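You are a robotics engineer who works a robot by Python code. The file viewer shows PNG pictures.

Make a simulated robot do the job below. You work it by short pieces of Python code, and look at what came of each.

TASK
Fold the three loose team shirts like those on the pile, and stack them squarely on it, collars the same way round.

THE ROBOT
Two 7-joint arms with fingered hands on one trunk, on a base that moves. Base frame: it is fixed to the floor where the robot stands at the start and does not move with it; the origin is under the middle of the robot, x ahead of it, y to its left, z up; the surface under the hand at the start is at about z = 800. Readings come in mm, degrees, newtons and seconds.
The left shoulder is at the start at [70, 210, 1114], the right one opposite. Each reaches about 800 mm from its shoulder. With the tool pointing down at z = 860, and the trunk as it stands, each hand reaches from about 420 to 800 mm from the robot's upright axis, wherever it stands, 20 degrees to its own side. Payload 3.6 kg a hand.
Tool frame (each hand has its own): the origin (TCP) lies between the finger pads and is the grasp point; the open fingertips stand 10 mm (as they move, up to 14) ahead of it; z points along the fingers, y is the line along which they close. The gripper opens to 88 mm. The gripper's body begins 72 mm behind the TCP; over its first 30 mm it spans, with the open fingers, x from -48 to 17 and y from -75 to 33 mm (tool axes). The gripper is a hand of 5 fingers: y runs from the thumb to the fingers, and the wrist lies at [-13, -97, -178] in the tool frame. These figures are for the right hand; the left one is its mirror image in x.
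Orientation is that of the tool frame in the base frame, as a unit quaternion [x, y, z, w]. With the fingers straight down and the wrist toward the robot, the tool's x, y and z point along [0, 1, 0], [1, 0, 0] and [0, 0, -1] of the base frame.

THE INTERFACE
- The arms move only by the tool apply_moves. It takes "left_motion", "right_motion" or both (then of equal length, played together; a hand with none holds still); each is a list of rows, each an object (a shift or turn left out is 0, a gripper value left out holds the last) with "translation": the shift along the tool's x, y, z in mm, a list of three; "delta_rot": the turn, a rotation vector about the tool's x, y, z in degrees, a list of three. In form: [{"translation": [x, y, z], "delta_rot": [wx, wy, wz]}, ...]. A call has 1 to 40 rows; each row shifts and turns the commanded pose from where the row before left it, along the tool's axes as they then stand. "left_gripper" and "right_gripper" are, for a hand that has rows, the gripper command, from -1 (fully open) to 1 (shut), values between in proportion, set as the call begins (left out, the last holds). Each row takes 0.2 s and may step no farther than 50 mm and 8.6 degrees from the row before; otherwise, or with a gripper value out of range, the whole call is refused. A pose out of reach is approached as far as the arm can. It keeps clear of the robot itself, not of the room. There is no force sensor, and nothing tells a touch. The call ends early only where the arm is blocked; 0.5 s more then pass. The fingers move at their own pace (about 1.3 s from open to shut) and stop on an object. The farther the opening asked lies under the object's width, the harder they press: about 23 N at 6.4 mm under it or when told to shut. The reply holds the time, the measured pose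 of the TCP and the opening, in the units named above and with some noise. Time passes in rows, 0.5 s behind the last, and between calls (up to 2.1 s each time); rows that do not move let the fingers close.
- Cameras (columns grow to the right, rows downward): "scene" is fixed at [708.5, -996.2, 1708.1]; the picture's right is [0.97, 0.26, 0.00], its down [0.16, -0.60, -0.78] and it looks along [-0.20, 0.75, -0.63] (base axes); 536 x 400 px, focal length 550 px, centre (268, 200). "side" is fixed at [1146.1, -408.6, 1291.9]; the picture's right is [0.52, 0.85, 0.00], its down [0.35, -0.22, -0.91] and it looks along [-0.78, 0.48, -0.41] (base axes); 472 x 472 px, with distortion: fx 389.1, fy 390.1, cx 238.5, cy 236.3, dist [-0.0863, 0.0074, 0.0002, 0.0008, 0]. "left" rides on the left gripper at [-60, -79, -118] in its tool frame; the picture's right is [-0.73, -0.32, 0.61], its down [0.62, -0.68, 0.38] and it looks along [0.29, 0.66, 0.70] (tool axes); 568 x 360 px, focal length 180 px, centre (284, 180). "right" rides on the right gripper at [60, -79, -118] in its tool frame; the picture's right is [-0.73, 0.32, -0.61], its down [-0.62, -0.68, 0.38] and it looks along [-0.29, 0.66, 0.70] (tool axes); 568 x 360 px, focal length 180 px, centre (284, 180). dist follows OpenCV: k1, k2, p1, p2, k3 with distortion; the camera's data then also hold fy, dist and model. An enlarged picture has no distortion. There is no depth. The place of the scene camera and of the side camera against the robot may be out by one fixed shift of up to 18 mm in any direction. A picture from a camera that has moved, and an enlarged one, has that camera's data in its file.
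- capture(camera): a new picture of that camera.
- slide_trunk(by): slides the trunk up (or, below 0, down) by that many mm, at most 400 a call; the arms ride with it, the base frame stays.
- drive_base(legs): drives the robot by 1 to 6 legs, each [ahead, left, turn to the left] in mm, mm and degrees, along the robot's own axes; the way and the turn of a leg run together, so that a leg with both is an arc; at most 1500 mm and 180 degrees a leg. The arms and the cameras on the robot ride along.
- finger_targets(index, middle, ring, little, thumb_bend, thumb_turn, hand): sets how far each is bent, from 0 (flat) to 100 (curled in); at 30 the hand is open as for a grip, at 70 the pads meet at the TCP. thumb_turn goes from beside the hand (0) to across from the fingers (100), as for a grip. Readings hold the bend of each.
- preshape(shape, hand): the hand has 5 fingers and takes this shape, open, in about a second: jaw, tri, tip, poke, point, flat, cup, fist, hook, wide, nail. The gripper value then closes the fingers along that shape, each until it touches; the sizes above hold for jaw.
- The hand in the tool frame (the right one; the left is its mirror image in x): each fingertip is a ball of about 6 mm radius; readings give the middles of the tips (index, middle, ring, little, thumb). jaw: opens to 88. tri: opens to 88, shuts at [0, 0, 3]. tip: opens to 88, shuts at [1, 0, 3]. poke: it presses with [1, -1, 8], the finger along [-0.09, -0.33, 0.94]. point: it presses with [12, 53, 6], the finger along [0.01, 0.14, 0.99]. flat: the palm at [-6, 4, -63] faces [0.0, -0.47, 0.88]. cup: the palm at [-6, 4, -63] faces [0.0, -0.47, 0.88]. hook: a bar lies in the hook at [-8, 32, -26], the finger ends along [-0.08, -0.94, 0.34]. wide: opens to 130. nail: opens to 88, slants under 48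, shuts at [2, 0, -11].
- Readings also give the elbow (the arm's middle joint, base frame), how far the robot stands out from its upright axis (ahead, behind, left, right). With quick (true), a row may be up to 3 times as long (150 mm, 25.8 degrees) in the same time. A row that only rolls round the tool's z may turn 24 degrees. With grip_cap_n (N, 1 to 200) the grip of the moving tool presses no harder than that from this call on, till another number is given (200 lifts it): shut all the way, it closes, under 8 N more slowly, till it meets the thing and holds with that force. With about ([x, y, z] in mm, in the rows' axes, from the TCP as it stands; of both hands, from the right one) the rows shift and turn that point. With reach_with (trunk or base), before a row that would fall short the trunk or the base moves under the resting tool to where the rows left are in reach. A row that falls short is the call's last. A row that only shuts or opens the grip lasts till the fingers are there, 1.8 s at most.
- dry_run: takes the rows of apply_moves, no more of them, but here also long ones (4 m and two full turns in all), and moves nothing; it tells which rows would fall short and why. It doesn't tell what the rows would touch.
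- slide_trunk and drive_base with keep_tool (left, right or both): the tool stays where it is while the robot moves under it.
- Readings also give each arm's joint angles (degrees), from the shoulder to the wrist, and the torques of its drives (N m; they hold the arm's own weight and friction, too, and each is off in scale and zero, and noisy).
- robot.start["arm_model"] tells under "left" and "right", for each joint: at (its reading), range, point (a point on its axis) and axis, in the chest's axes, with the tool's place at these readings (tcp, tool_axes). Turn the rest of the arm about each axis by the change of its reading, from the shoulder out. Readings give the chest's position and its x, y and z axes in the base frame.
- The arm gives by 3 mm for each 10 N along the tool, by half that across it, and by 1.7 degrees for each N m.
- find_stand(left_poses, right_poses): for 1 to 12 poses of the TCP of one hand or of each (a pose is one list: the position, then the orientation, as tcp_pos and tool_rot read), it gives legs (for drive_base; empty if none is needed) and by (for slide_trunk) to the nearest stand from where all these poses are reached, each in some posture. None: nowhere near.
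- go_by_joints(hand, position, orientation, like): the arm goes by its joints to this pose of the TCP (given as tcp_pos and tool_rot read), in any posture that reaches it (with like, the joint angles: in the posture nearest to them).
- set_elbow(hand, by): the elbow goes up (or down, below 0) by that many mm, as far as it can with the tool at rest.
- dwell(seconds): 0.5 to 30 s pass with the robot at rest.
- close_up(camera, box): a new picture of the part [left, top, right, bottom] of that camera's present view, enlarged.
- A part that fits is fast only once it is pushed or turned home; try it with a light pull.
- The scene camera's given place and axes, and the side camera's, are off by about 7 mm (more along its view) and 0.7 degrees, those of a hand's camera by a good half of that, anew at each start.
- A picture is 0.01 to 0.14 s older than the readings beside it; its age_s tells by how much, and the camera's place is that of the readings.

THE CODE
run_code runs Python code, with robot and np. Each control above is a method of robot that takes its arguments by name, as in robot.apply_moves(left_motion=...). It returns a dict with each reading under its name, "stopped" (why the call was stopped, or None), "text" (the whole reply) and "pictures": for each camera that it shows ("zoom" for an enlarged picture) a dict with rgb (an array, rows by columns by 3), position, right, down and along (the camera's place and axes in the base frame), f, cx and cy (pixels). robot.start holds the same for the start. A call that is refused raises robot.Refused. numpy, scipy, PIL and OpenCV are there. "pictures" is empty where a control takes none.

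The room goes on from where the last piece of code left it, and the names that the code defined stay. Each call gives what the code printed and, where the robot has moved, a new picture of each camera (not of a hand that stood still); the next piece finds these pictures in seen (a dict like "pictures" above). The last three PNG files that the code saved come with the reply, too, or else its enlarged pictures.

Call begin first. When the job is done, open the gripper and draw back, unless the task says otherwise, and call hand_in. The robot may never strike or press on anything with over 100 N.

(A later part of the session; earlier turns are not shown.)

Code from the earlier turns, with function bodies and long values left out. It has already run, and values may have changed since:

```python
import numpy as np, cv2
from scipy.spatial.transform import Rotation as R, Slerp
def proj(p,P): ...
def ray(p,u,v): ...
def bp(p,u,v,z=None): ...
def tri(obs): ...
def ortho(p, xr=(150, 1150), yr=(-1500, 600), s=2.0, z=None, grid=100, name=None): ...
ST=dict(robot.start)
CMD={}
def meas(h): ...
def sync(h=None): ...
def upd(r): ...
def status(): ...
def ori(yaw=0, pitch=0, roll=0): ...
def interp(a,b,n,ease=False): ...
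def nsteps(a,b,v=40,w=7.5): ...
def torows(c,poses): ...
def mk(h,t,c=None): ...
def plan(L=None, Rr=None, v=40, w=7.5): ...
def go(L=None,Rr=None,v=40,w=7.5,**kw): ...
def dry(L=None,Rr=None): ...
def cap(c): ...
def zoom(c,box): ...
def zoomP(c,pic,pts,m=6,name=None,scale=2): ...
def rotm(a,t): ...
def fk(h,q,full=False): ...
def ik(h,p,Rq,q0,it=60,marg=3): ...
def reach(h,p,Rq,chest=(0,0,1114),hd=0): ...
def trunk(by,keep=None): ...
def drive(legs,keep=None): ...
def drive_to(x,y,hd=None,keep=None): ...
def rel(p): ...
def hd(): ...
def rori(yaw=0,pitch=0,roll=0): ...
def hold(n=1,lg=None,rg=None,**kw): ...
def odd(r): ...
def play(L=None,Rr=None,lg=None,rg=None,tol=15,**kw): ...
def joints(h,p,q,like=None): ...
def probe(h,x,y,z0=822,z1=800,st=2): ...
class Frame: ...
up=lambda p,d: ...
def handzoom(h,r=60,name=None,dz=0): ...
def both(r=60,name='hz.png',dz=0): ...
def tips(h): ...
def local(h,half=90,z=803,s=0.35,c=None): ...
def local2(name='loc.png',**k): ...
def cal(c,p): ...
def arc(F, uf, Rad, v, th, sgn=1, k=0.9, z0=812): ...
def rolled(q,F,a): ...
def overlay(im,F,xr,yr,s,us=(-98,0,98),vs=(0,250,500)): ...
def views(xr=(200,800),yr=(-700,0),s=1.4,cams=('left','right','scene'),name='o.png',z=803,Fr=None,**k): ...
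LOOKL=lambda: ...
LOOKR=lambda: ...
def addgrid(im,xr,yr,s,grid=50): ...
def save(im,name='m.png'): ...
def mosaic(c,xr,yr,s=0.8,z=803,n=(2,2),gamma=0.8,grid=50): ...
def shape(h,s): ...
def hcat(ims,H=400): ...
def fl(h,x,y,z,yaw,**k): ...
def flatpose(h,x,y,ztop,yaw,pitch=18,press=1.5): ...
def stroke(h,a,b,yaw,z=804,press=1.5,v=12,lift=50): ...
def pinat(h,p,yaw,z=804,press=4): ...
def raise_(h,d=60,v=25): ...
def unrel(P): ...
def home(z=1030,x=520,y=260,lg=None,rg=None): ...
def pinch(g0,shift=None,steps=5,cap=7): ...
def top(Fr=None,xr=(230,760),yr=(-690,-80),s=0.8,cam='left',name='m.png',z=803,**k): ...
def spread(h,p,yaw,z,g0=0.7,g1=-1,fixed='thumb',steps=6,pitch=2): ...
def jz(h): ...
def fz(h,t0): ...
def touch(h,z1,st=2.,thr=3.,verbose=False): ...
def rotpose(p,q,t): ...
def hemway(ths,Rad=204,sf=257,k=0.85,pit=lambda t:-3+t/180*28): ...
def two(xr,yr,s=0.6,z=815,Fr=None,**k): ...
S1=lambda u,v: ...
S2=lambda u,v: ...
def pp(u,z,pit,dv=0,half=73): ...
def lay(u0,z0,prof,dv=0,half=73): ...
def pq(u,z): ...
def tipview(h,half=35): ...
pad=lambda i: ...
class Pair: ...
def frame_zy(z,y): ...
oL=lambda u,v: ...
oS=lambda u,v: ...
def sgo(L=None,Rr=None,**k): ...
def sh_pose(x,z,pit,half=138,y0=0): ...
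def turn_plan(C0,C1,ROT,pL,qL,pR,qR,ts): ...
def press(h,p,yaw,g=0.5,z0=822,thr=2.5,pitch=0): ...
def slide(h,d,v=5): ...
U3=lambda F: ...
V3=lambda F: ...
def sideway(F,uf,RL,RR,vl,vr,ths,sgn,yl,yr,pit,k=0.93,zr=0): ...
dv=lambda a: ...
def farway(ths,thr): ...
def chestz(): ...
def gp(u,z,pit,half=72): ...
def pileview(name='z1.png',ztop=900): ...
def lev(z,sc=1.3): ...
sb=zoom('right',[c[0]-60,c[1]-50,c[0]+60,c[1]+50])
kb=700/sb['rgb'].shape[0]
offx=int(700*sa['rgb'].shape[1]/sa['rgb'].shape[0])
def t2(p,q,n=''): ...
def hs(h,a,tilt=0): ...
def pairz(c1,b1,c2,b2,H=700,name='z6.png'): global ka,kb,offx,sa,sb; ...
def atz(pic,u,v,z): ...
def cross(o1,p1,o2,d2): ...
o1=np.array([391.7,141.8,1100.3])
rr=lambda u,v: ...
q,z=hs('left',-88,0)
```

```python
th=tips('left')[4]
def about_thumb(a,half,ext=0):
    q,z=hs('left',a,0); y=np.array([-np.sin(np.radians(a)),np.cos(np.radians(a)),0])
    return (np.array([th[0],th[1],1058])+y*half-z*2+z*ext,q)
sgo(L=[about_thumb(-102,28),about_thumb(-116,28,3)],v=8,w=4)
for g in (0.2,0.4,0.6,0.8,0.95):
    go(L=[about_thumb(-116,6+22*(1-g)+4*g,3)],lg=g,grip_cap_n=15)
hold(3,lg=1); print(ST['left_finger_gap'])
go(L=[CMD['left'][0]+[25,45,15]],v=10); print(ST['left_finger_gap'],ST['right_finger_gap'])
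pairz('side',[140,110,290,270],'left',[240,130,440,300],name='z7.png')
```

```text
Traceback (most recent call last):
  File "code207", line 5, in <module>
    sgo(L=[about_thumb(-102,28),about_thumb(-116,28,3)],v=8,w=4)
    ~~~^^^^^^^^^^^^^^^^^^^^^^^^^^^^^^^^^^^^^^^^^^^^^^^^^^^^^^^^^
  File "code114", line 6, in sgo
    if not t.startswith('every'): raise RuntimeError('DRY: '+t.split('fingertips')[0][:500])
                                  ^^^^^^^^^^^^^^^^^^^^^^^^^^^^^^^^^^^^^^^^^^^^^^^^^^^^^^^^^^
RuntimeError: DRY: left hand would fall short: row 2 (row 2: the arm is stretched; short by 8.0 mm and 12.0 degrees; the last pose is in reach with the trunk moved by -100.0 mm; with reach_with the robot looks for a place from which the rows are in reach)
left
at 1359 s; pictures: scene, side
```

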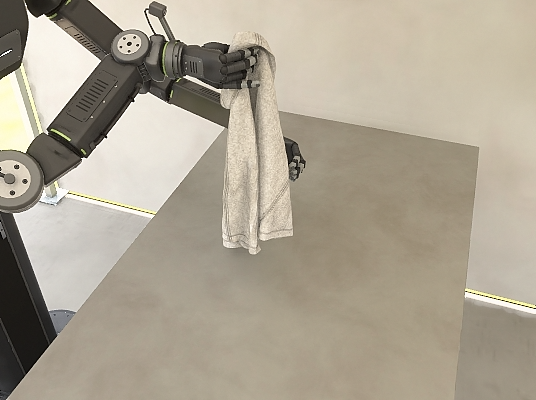

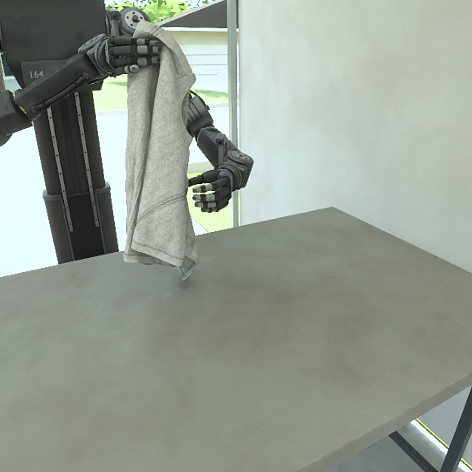

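```python
def about_thumb(a,half,off=(0,0,0),tilt=22):
    q,z=hs('left',a,tilt); y=np.array([-np.sin(np.radians(a)),np.cos(np.radians(a)),0])
    return (np.array([th[0],th[1],1058])+y*half-z*2+np.array(off),q)
sgo(L=[about_thumb(-98,28,(6,0,0),15),about_thumb(-108,28,(16,-2,0))],v=6,w=4)
pairz('side',[140,130,260,260],'left',[240,130,440,300],name='z7.png')
```

```text
at 1361 s; pictures: scene, left, side, z7.png
```

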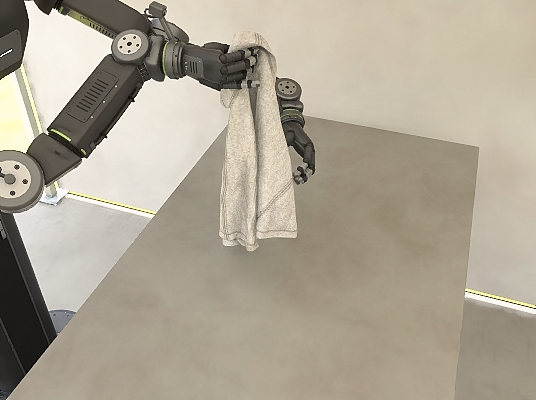

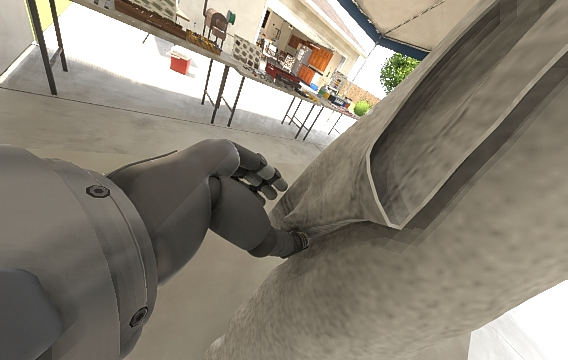

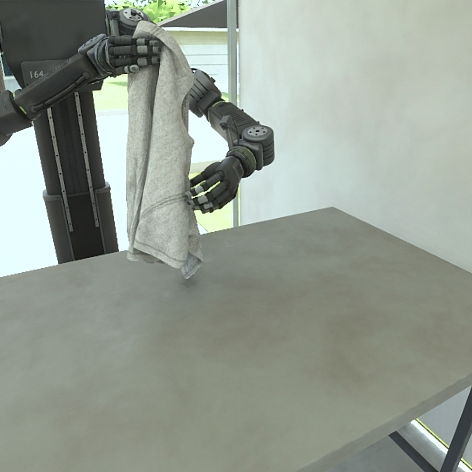

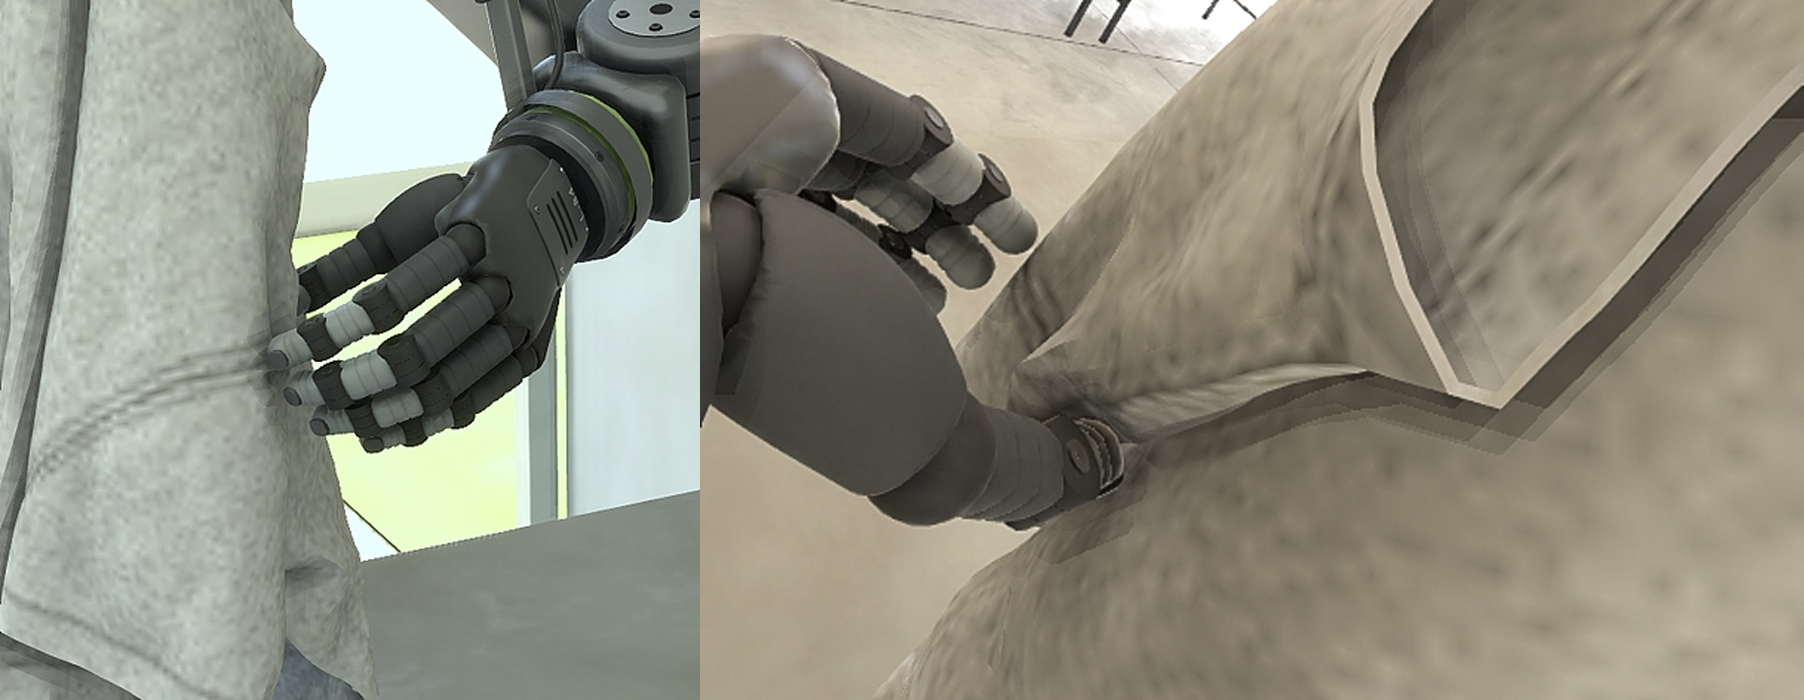

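```python
for g in (0.2,0.4,0.6,0.8,0.95):
    go(L=[about_thumb(-108,6+22*(1-g)+5*g,(16-2*g,-2-7*g,-2*g))],lg=g,grip_cap_n=15)
hold(3,lg=1); print(ST['left_finger_gap'])
p=CMD['left'][0]
sgo(L=[(p+[5,50,15],hs('left',-95,22)[0])],v=10); print(ST['left_finger_gap'],ST['right_finger_gap'])
pairz('side',[140,110,290,270],'left',[240,130,440,300],name='z7.png')
```

```text
6.7
4.8 0.1
at 1369 s; pictures: scene, left, side, z7.png
```

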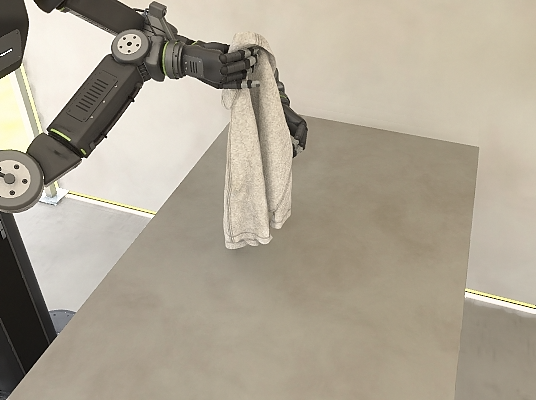

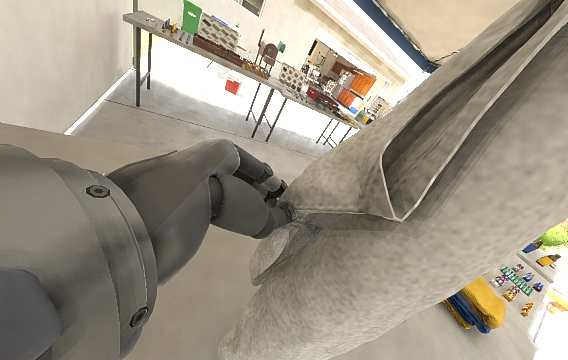

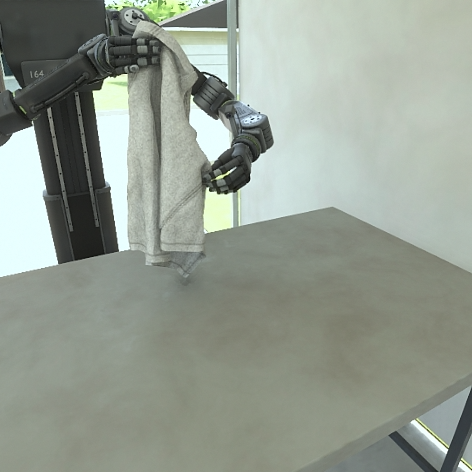

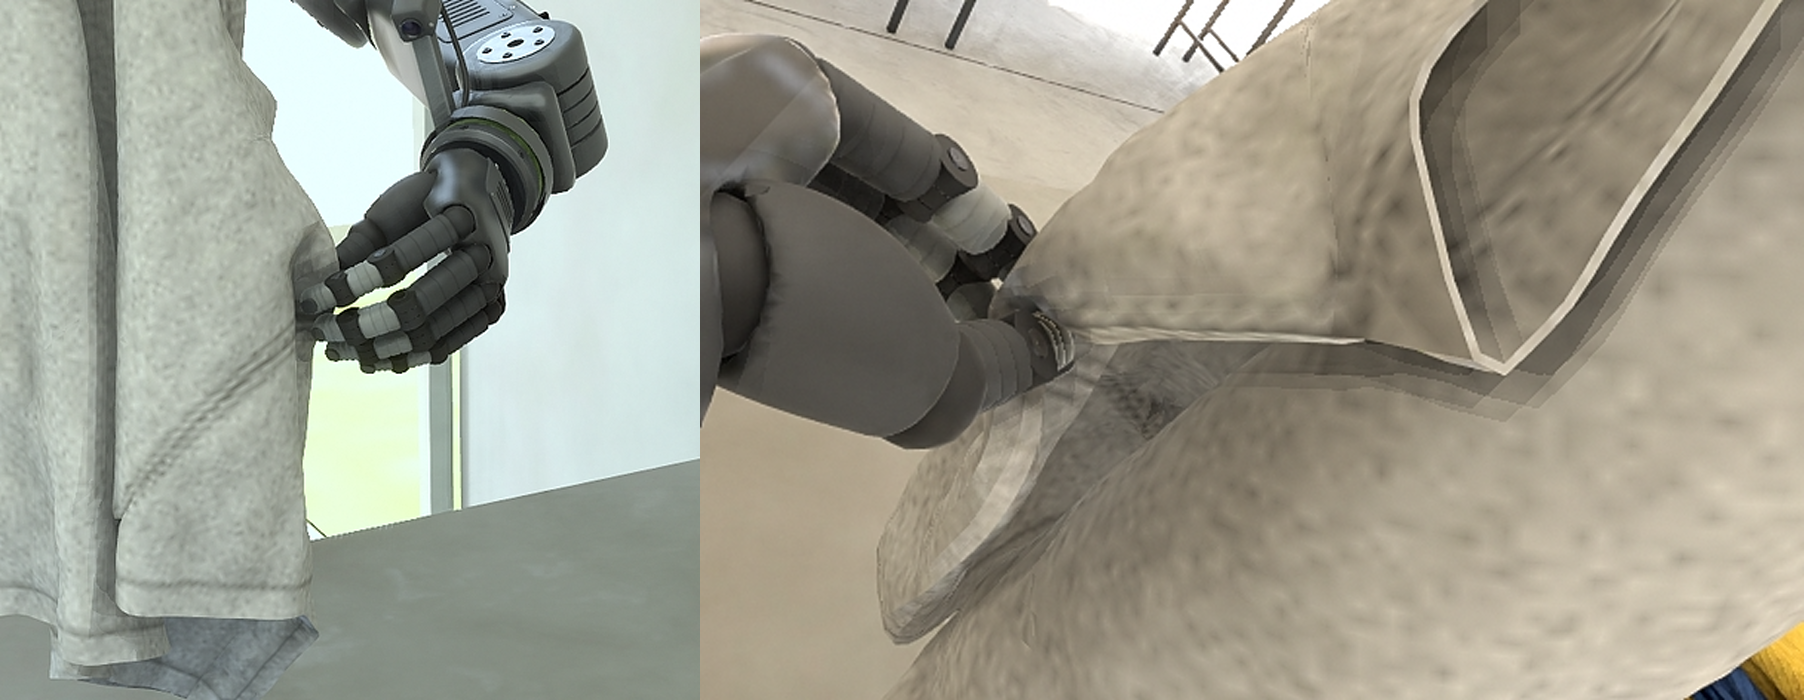

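```python
W=[([495,-30,1130],hs('left',-80,42)[0]),([480,35,1220],ori(-10,20,0)*R.from_euler('y',0)),([455,65,1320],ori(-10,35))]
sgo(L=W,v=15,w=5)
print(ST['left_finger_gap'],ST['right_finger_gap'])
P1=Pair([150,0,330,270],[60,0,300,290],H=750,name='z1.png')
```

```text
4.6 0.1
at 1377 s; pictures: scene, left, side, z1.png
```

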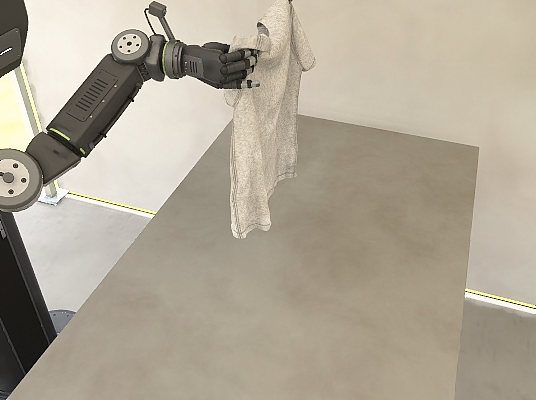

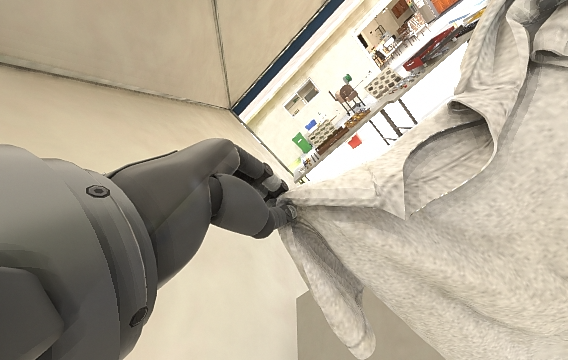

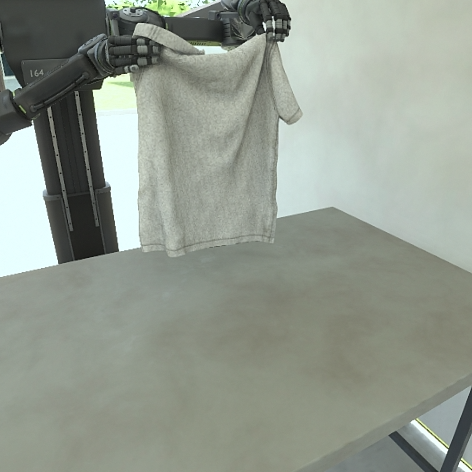

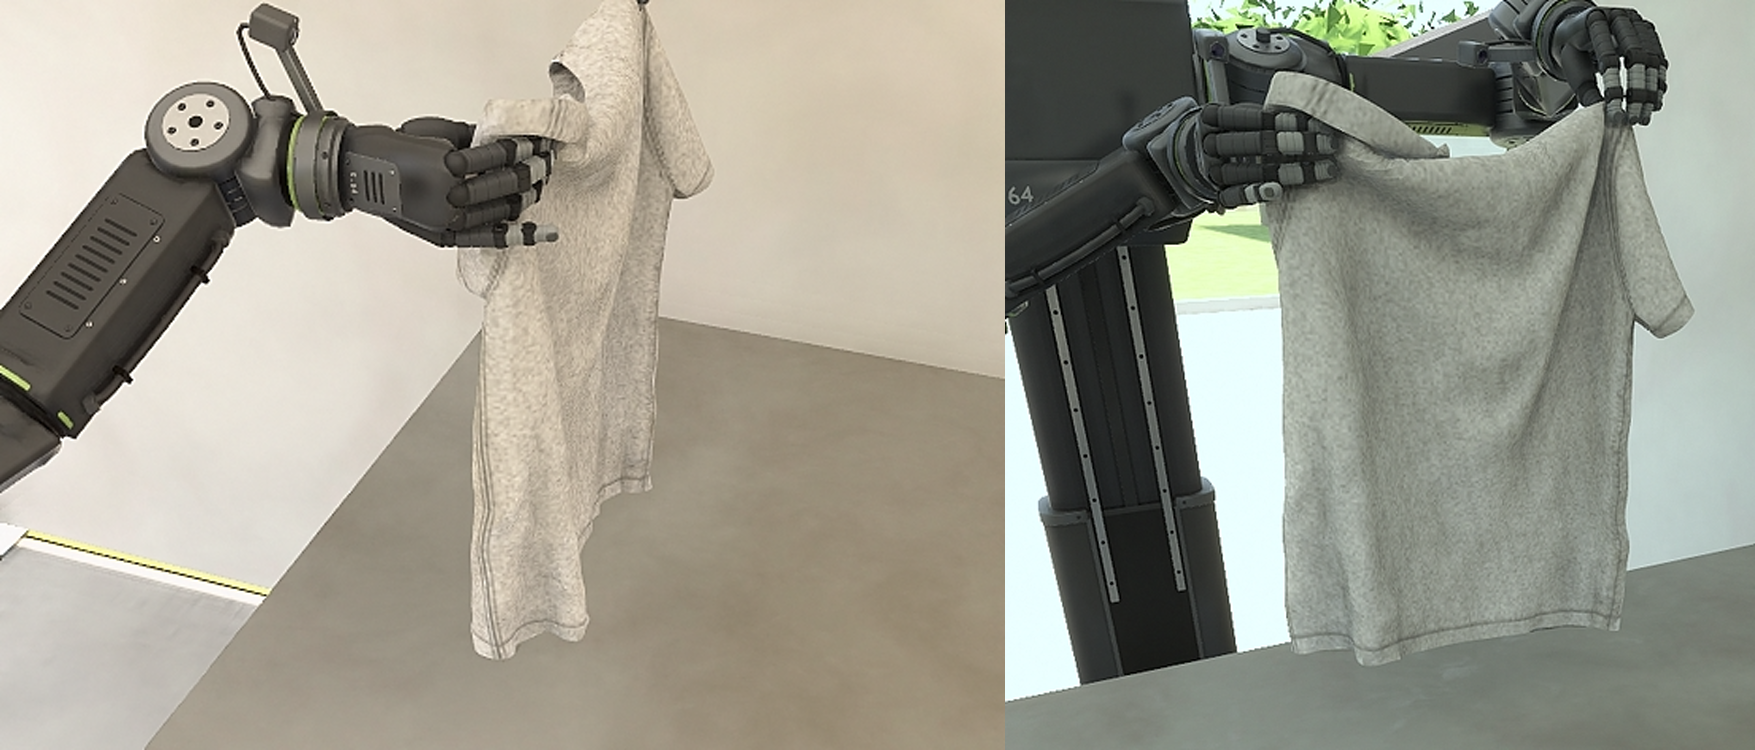

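```python
q,z=hs('right',40,0)
sgo(L=[([450,-40,1385],ori(-10,35))],Rr=[([450,-180,1230],hs('right',40,12)[0])],v=15)
hold(6,rg=-0.6)
sgo(Rr=[([400,-225,1200],hs('right',40,20)[0]),([340,-320,1170],hs('right',45,20)[0])],v=15)
sgo(L=[([450,-130,1385],ori(-10,35))],v=12); hold(10,lg=1)
print(ST['left_finger_gap']); status()
P1=Pair([170,0,330,270],[80,0,260,300],H=800,name='z1.png')
```

```text
4.6
left [ 450.8 -128.6 1386.7] err [0.8 1.4 1.7] rot err 0.5 gap 4.6 J [81.5, 51.5, -58.8, 119.3, 35.2, -75.5, 58.3]
right [ 338.  -322.1 1169.4] err [-2.  -2.1 -0.6] rot err 0.2 gap 69.3 J [17.8, 27.6, -46.0, 129.0, 162.5, 63.3, -54.0]
t 1391.7 base [-157.3, -232.0, -6.9] chest [-153.7, -232.2, 1372.7]
at 1392 s; pictures: scene, right, left, side, z1.png
```

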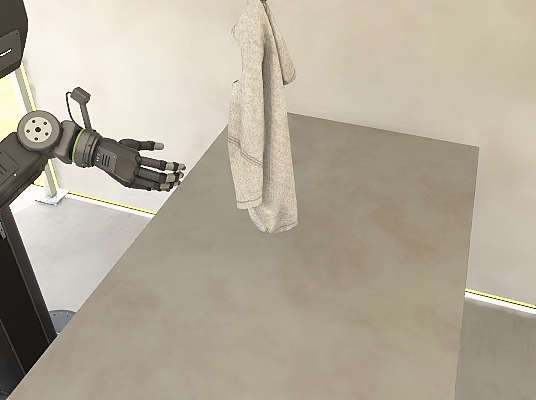

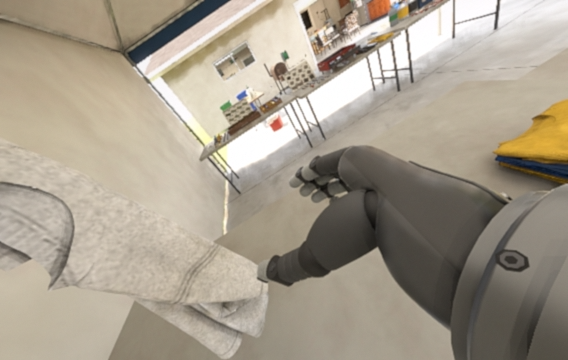

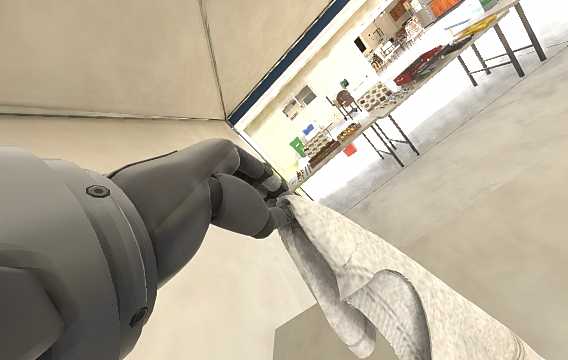

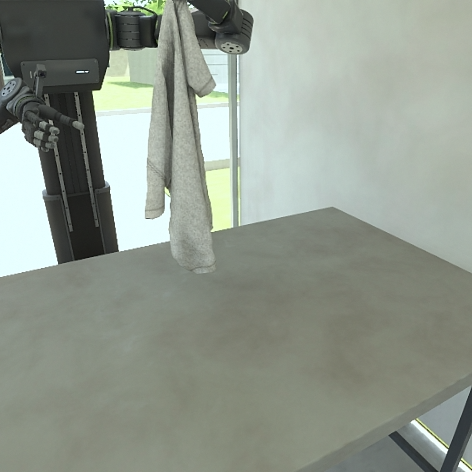

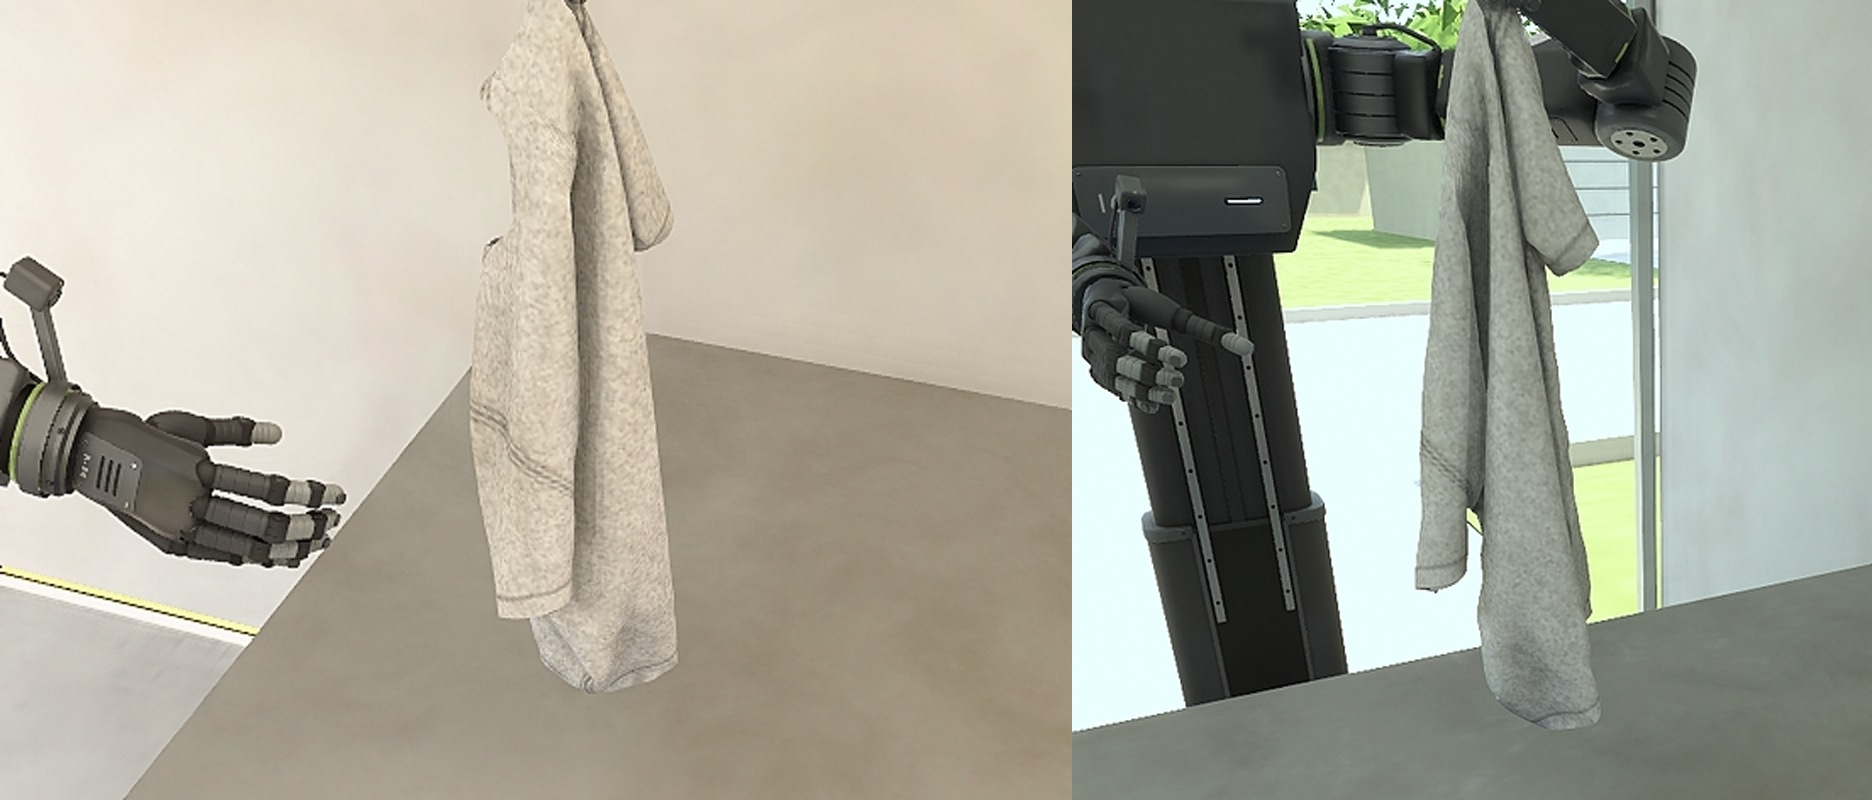

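```python
found=None
for yaw,p in ((60,[470,-90,1385]),(60,[480,-20,1385]),(50,[470,-90,1385]),(45,[480,-40,1385]),(35,[470,-90,1385])):
    W=[(p,ori(yaw,35))]; PL,_=plan(W,None,v=120,w=20); t=dry(PL,None)['text']; print(yaw,p,t[:110])
    if t.startswith('every') and found is None: found=W
sgo(L=found,v=10,w=4); hold(15,lg=1)
print(ST['left_finger_gap'],CMD['left'][0])
pairz('scene',[200,30,330,230],'right',[0,130,300,360],name='z7.png')
```

```text
60 [470, -90, 1385] left hand would fall short: row 4 (row 4: joint 3, 6 at its end (1 is at the shoulder); short by 11.0 mm and 1
60 [480, -20, 1385] left hand would fall short: row 4 (row 4: joint 3, 6 at its end (1 is at the shoulder); short by 29.0 mm and 1
50 [470, -90, 1385] left hand would fall short: row 4 (row 4: joint 3, 6 at its end (1 is at the shoulder); short by 5.0 mm and 7.
45 [480, -40, 1385] left hand would fall short: row 3 (row 3: joint 3, 6 at its end (1 is at the shoulder); short by 4.0 mm and 3.
35 [470, -90, 1385] every row is in reach
left fingertips at the last pose, as now bent (base frame): [[483.0, -87.0, 1389.0], [47
4.7 [ 470.  -90. 1385.]
at 1399 s; pictures: scene, left, side
```

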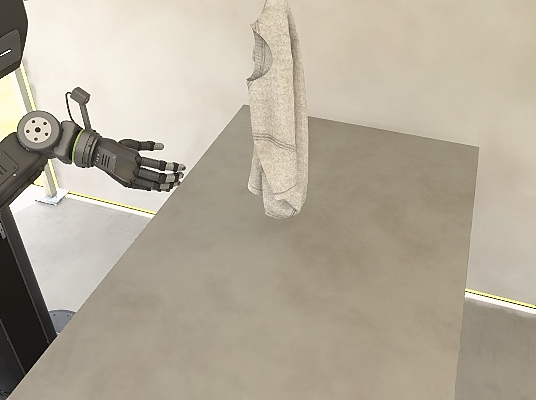

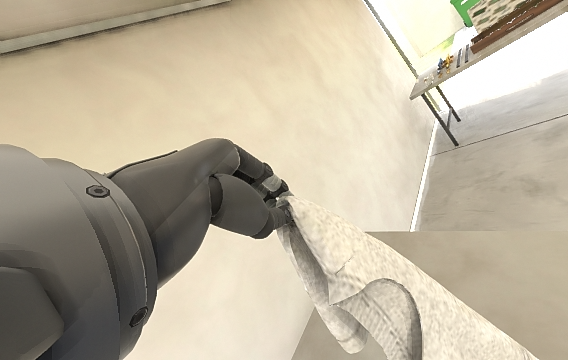

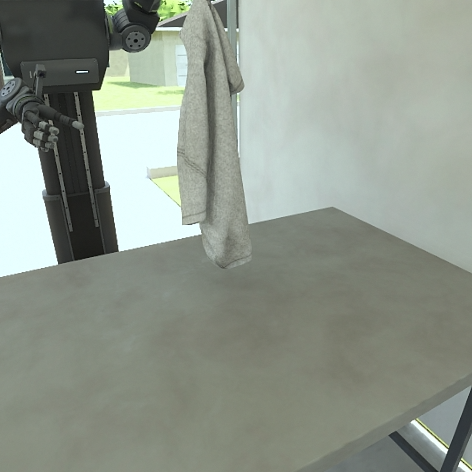

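View /workdir/runs/start0/z7.png

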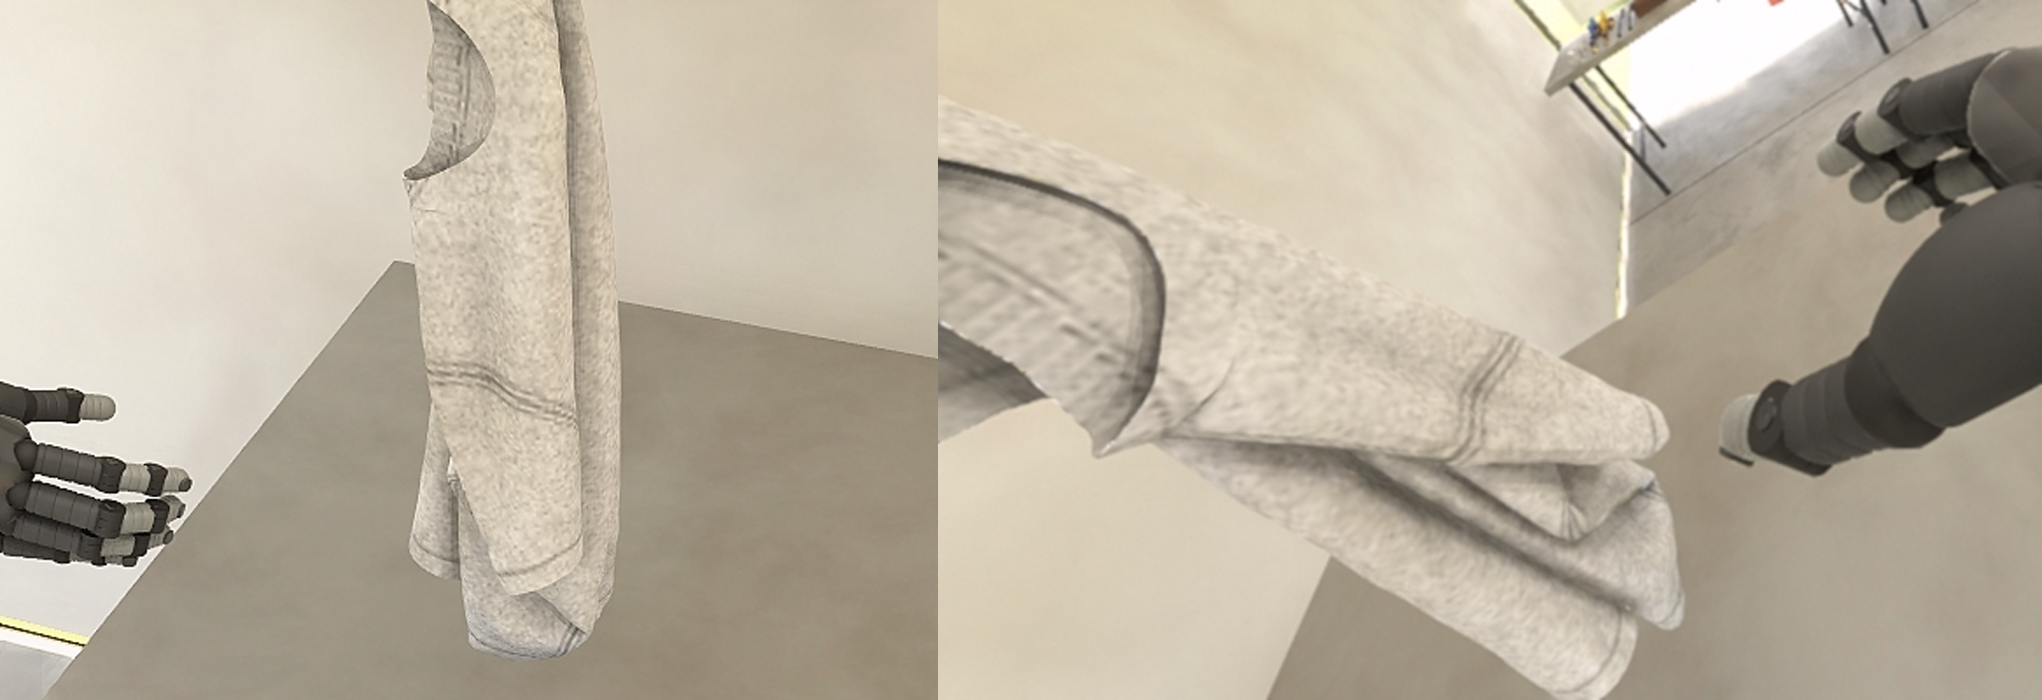

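```python
A=t2((428,375),(1465,460),'armhole top'); B=t2((405,178),(1100,455),'collar tip'); C=t2((480,380),(1465,410),'seam mid'); D=t2((572,415),(1505,338),'seam outer')
for a in (25,35,45):
  for tilt in (10,25):
    q,z=hs('right',a,tilt); T=A+[0,0,12]+z*18
    PL,PR=plan(None,[(T-z*90,q),(T,q)],v=120,w=20)
    print(a,tilt,dry(None,PR)['text'].split('fingertips')[0][:200])
```

```text
armhole top [ 442. -135. 1104.] [1. 1.]
collar tip [ 418.  -98. 1210.] [2.3 2.3]
seam mid [ 473. -133. 1106.] [2.6 2.6]
seam outer [ 529. -140. 1096.] [2.4 2.4]
25 10 every row is in reach
right 
25 25 right hand would fall short: row 2, 3 (row 2: the arm would meet the robot's body; short by 25.0 mm and 3.0 degrees; the last pose is in reach with the trunk moved by -150.0 mm; with reach_with the ro
35 10 every row is in reach
right 
35 25 every row is in reach
right 
45 10 every row is in reach
right 
45 25 every row is in reach
right
at 1399 s; pictures: scene, side
```

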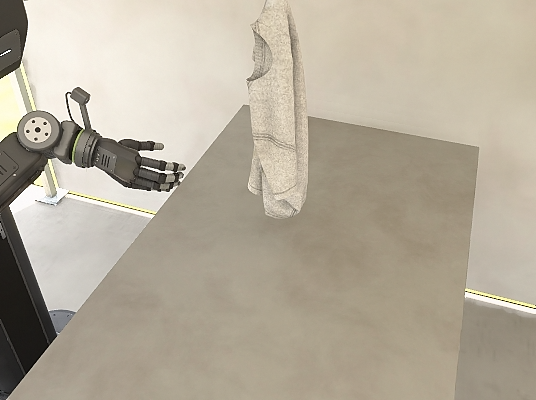

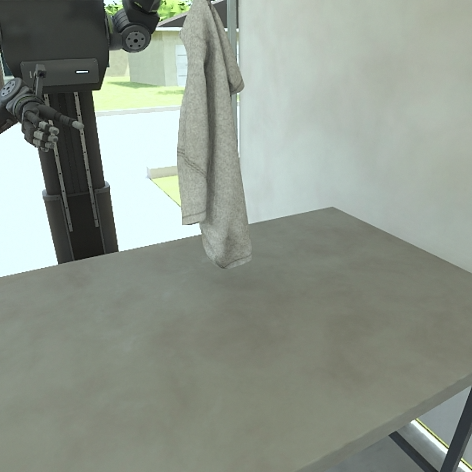

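```python
q,z=hs('right',25,10); T=np.array([459,-132,1116.])
sgo(Rr=[(T-z*90+[0,-30,0],q),(T-z*55,q)],rg=0.15)
sgo(Rr=[(T-z*5,q)],v=10)
pairz('scene',[200,70,320,200],'right',[170,120,370,320],H=600,name='z8.png'); print(tips('right').round())
```

```text
[[ 467. -153. 1122.]
 [ 466. -155. 1108.]
 [ 460. -158. 1095.]
 [ 450. -164. 1085.]
 [ 443. -110. 1116.]]
at 1402 s; pictures: scene, right, side, z8.png
```

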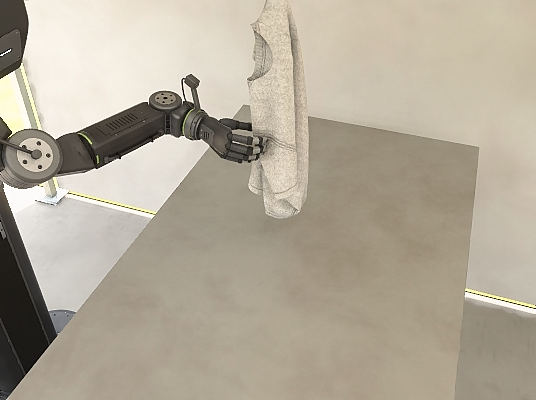

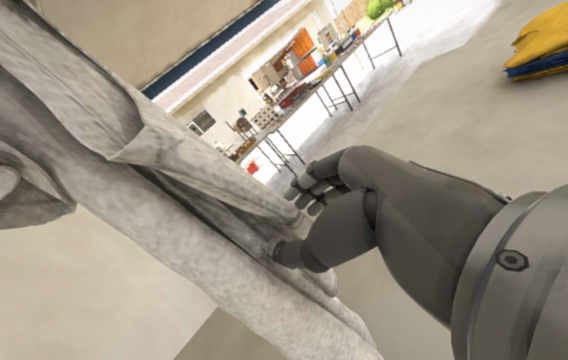

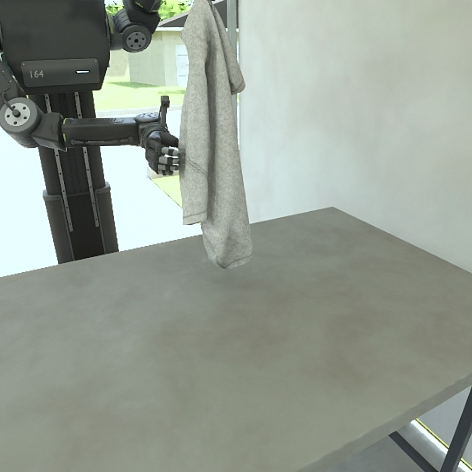

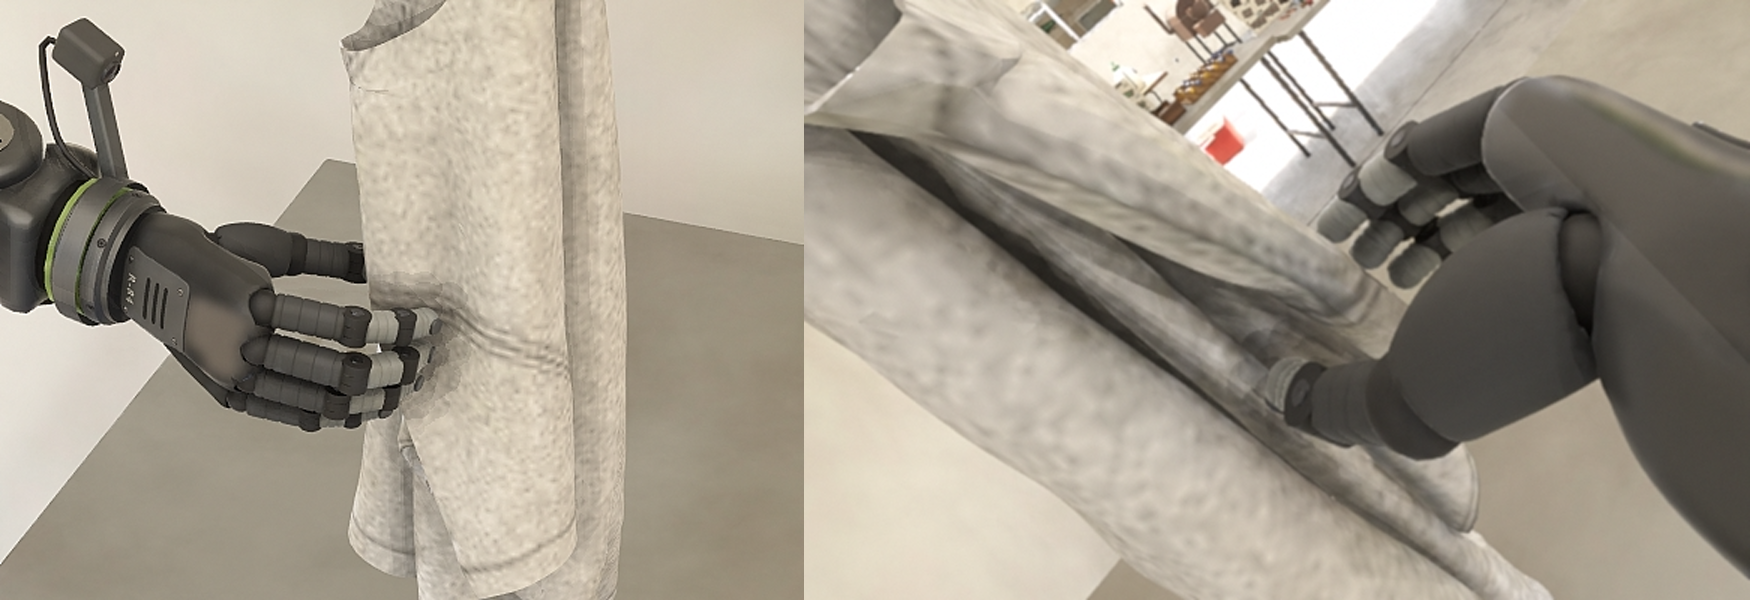

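```python
go(Rr=[(T-z*3+[2,-4,0],q)],rg=0.55,grip_cap_n=15); go(Rr=[(T+z*6+[2,-4,2],q)],v=6)
hold(5,rg=1,grip_cap_n=15); print(ST['right_finger_gap'])
sgo(Rr=[(T+[-15,-50,15],hs('right',40,25)[0])],v=10); print(ST['right_finger_gap'])
pairz('scene',[190,70,320,210],'right',[170,120,370,320],H=600,name='z9.png')
```

```text
0.1
0.1
at 1408 s; pictures: scene, right, side, z9.png
```

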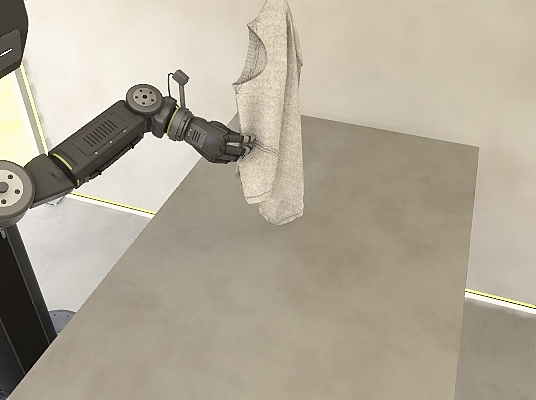

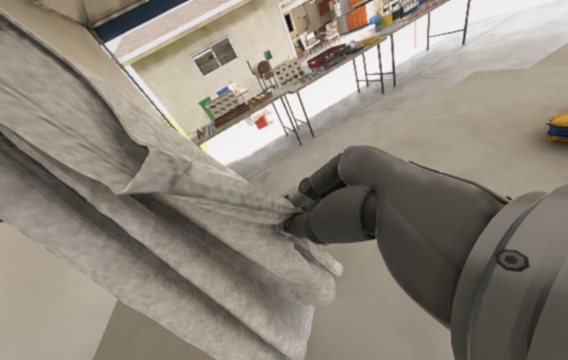

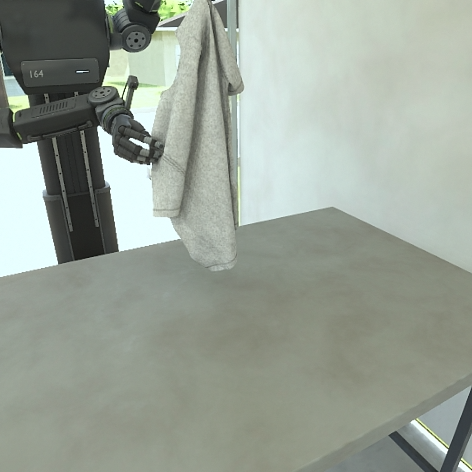

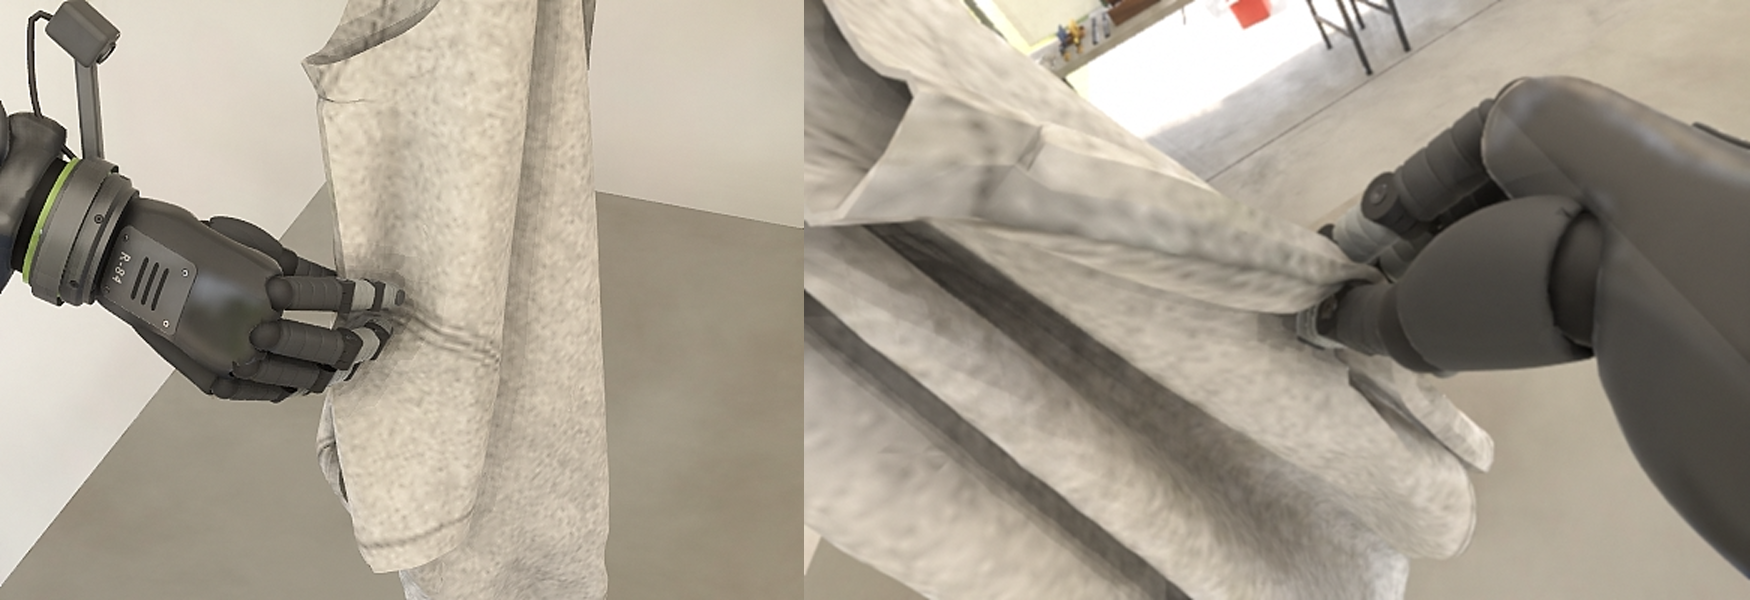

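```python
a,b=sh_pose(600,1330,35)
L=[([465,-110,1370],ori(15,35)),([458,-140,1345],ori(-5,35)),a]
Rr=[([435,-270,1170],hs('right',50,38)[0]),([425,-372,1250],ori(15,35,15)),b]
sgo(L,Rr,v=14,w=5); hold(5,lg=1); status()
P1=Pair([110,0,330,300],[0,0,240,300],H=750,name='z10.png')
```

```text
Traceback (most recent call last):
  File "code216", line 4, in <module>
    sgo(L,Rr,v=14,w=5); hold(5,lg=1); status()
    ~~~^^^^^^^^^^^^^^^
  File "code114", line 6, in sgo
    if not t.startswith('every'): raise RuntimeError('DRY: '+t.split('fingertips')[0][:500])
                                  ^^^^^^^^^^^^^^^^^^^^^^^^^^^^^^^^^^^^^^^^^^^^^^^^^^^^^^^^^^
RuntimeError: DRY: right hand would fall short: row 1, 2, 3, 4, 5 (row 1: the arm would meet the robot's body; short by 26.0 mm and 4.0 degrees; another posture of the arm reaches the last pose; with reach_with the robot looks for a place from which the rows are in reach)
left
at 1410 s; pictures: scene, side
```

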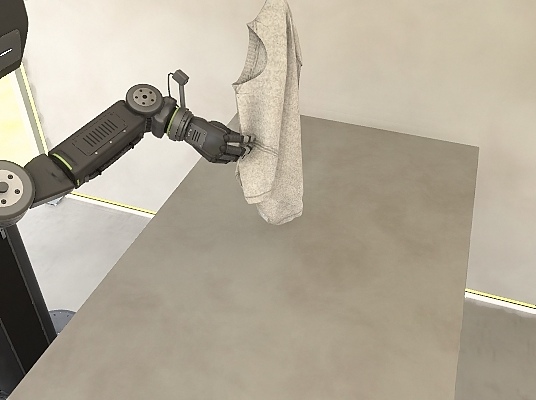

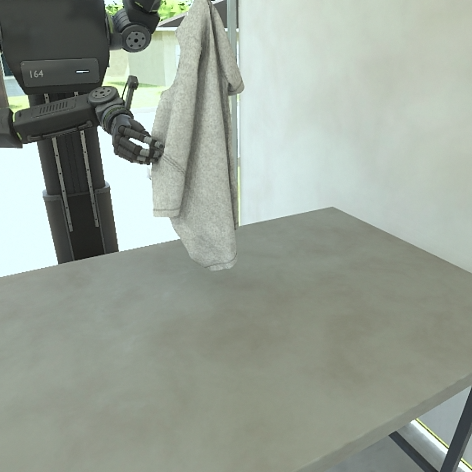

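```python
status(); print({k:v for k,v in ST.items() if 'elbow' in k})
r=upd(robot.set_elbow(hand='right',by=200)); print(r['stopped'],odd(r)); sync(); status(); print({k:v for k,v in ST.items() if 'elbow' in k})
PL,PR=plan(L,Rr,v=120,w=20); print(dry(PL,PR)['text'].split('fingertips')[0][:400])
```

```text
left [ 470.8  -88.9 1387.3] err [0.8 1.1 2.3] rot err 0.4 gap 4.7 J [143.5, 19.2, -141.3, 104.0, 64.6, -81.1, 117.1]
right [ 441.8 -183.8 1131.5] err [-2.2 -1.8  0.5] rot err 0.3 gap 0.1 J [46.2, 4.4, -71.4, 89.6, 160.0, 71.5, -33.9]
t 1408.1 base [-157.3, -232.0, -6.9] chest [-151.8, -234.1, 1372.4]
{'left_elbow': [139.8, 25.0, 1599.1], 'right_elbow': [113.6, -475.4, 1165.8]}
None {'right hand out of reach, approached as far as the arm can': 'row 1'}
left [ 471.2  -88.6 1387.1] err [0. 0. 0.] rot err 0.0 gap 4.7 J [143.6, 19.2, -141.3, 103.9, 64.7, -81.1, 117.0]
right [ 442.4 -181.8 1132.6] err [0. 0. 0.] rot err 0.0 gap 0.1 J [50.9, 5.7, -77.0, 89.6, 163.2, 73.2, -28.7]
t 1410.4 base [-157.3, -232.0, -6.9] chest [-153.0, -232.4, 1372.2]
{'left_elbow': [138.8, 26.0, 1596.3], 'right_elbow': [125.5, -483.9, 1182.7]}
right hand would fall short: row 1, 2, 3, 4, 5 (row 1: the arm would meet the robot's body; short by 27.0 mm and 5.0 degrees; another posture of the arm reaches the last pose; with reach_with the robot looks for a place from which the rows are in reach)
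left
at 1410 s; pictures: scene, side
```

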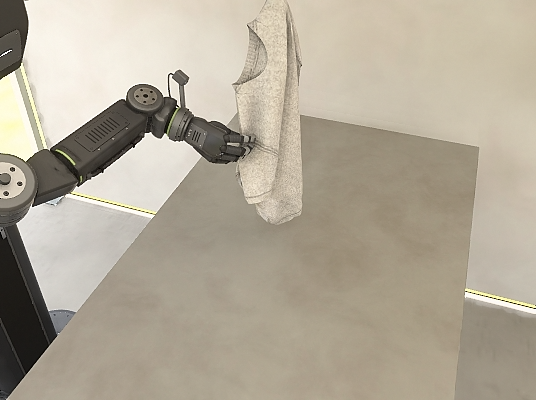

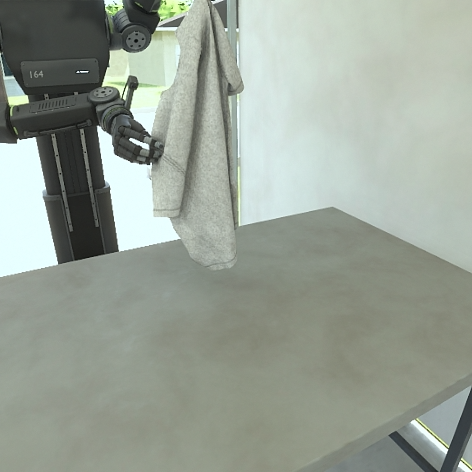

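```python
am=robot.start['arm_model']; 
import json
print(json.dumps(am['right'],default=lambda o:np.round(o,2).tolist())[:1500]); print(ST['chest axes']); print([k for k in ST if 'joint' in k])
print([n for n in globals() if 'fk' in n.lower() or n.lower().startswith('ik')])
```

```text
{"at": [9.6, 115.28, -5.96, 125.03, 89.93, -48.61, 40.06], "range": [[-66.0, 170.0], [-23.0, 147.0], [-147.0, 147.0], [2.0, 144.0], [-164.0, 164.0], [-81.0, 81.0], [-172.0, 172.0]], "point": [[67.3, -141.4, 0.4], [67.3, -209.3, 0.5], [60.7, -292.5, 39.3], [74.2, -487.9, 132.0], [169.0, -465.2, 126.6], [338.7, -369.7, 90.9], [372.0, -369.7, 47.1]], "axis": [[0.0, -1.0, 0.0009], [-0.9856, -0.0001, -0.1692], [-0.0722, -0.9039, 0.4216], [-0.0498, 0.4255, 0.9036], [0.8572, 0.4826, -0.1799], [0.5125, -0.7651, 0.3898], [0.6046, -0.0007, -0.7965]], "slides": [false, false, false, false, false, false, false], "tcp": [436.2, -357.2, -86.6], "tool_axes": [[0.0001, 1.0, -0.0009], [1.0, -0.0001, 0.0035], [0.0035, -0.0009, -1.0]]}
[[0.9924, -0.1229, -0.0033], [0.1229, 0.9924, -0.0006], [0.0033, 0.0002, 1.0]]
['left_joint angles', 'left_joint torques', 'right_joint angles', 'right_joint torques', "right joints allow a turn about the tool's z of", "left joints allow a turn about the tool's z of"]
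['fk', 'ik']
at 1410 s; pictures: none, as the robot has not moved
```

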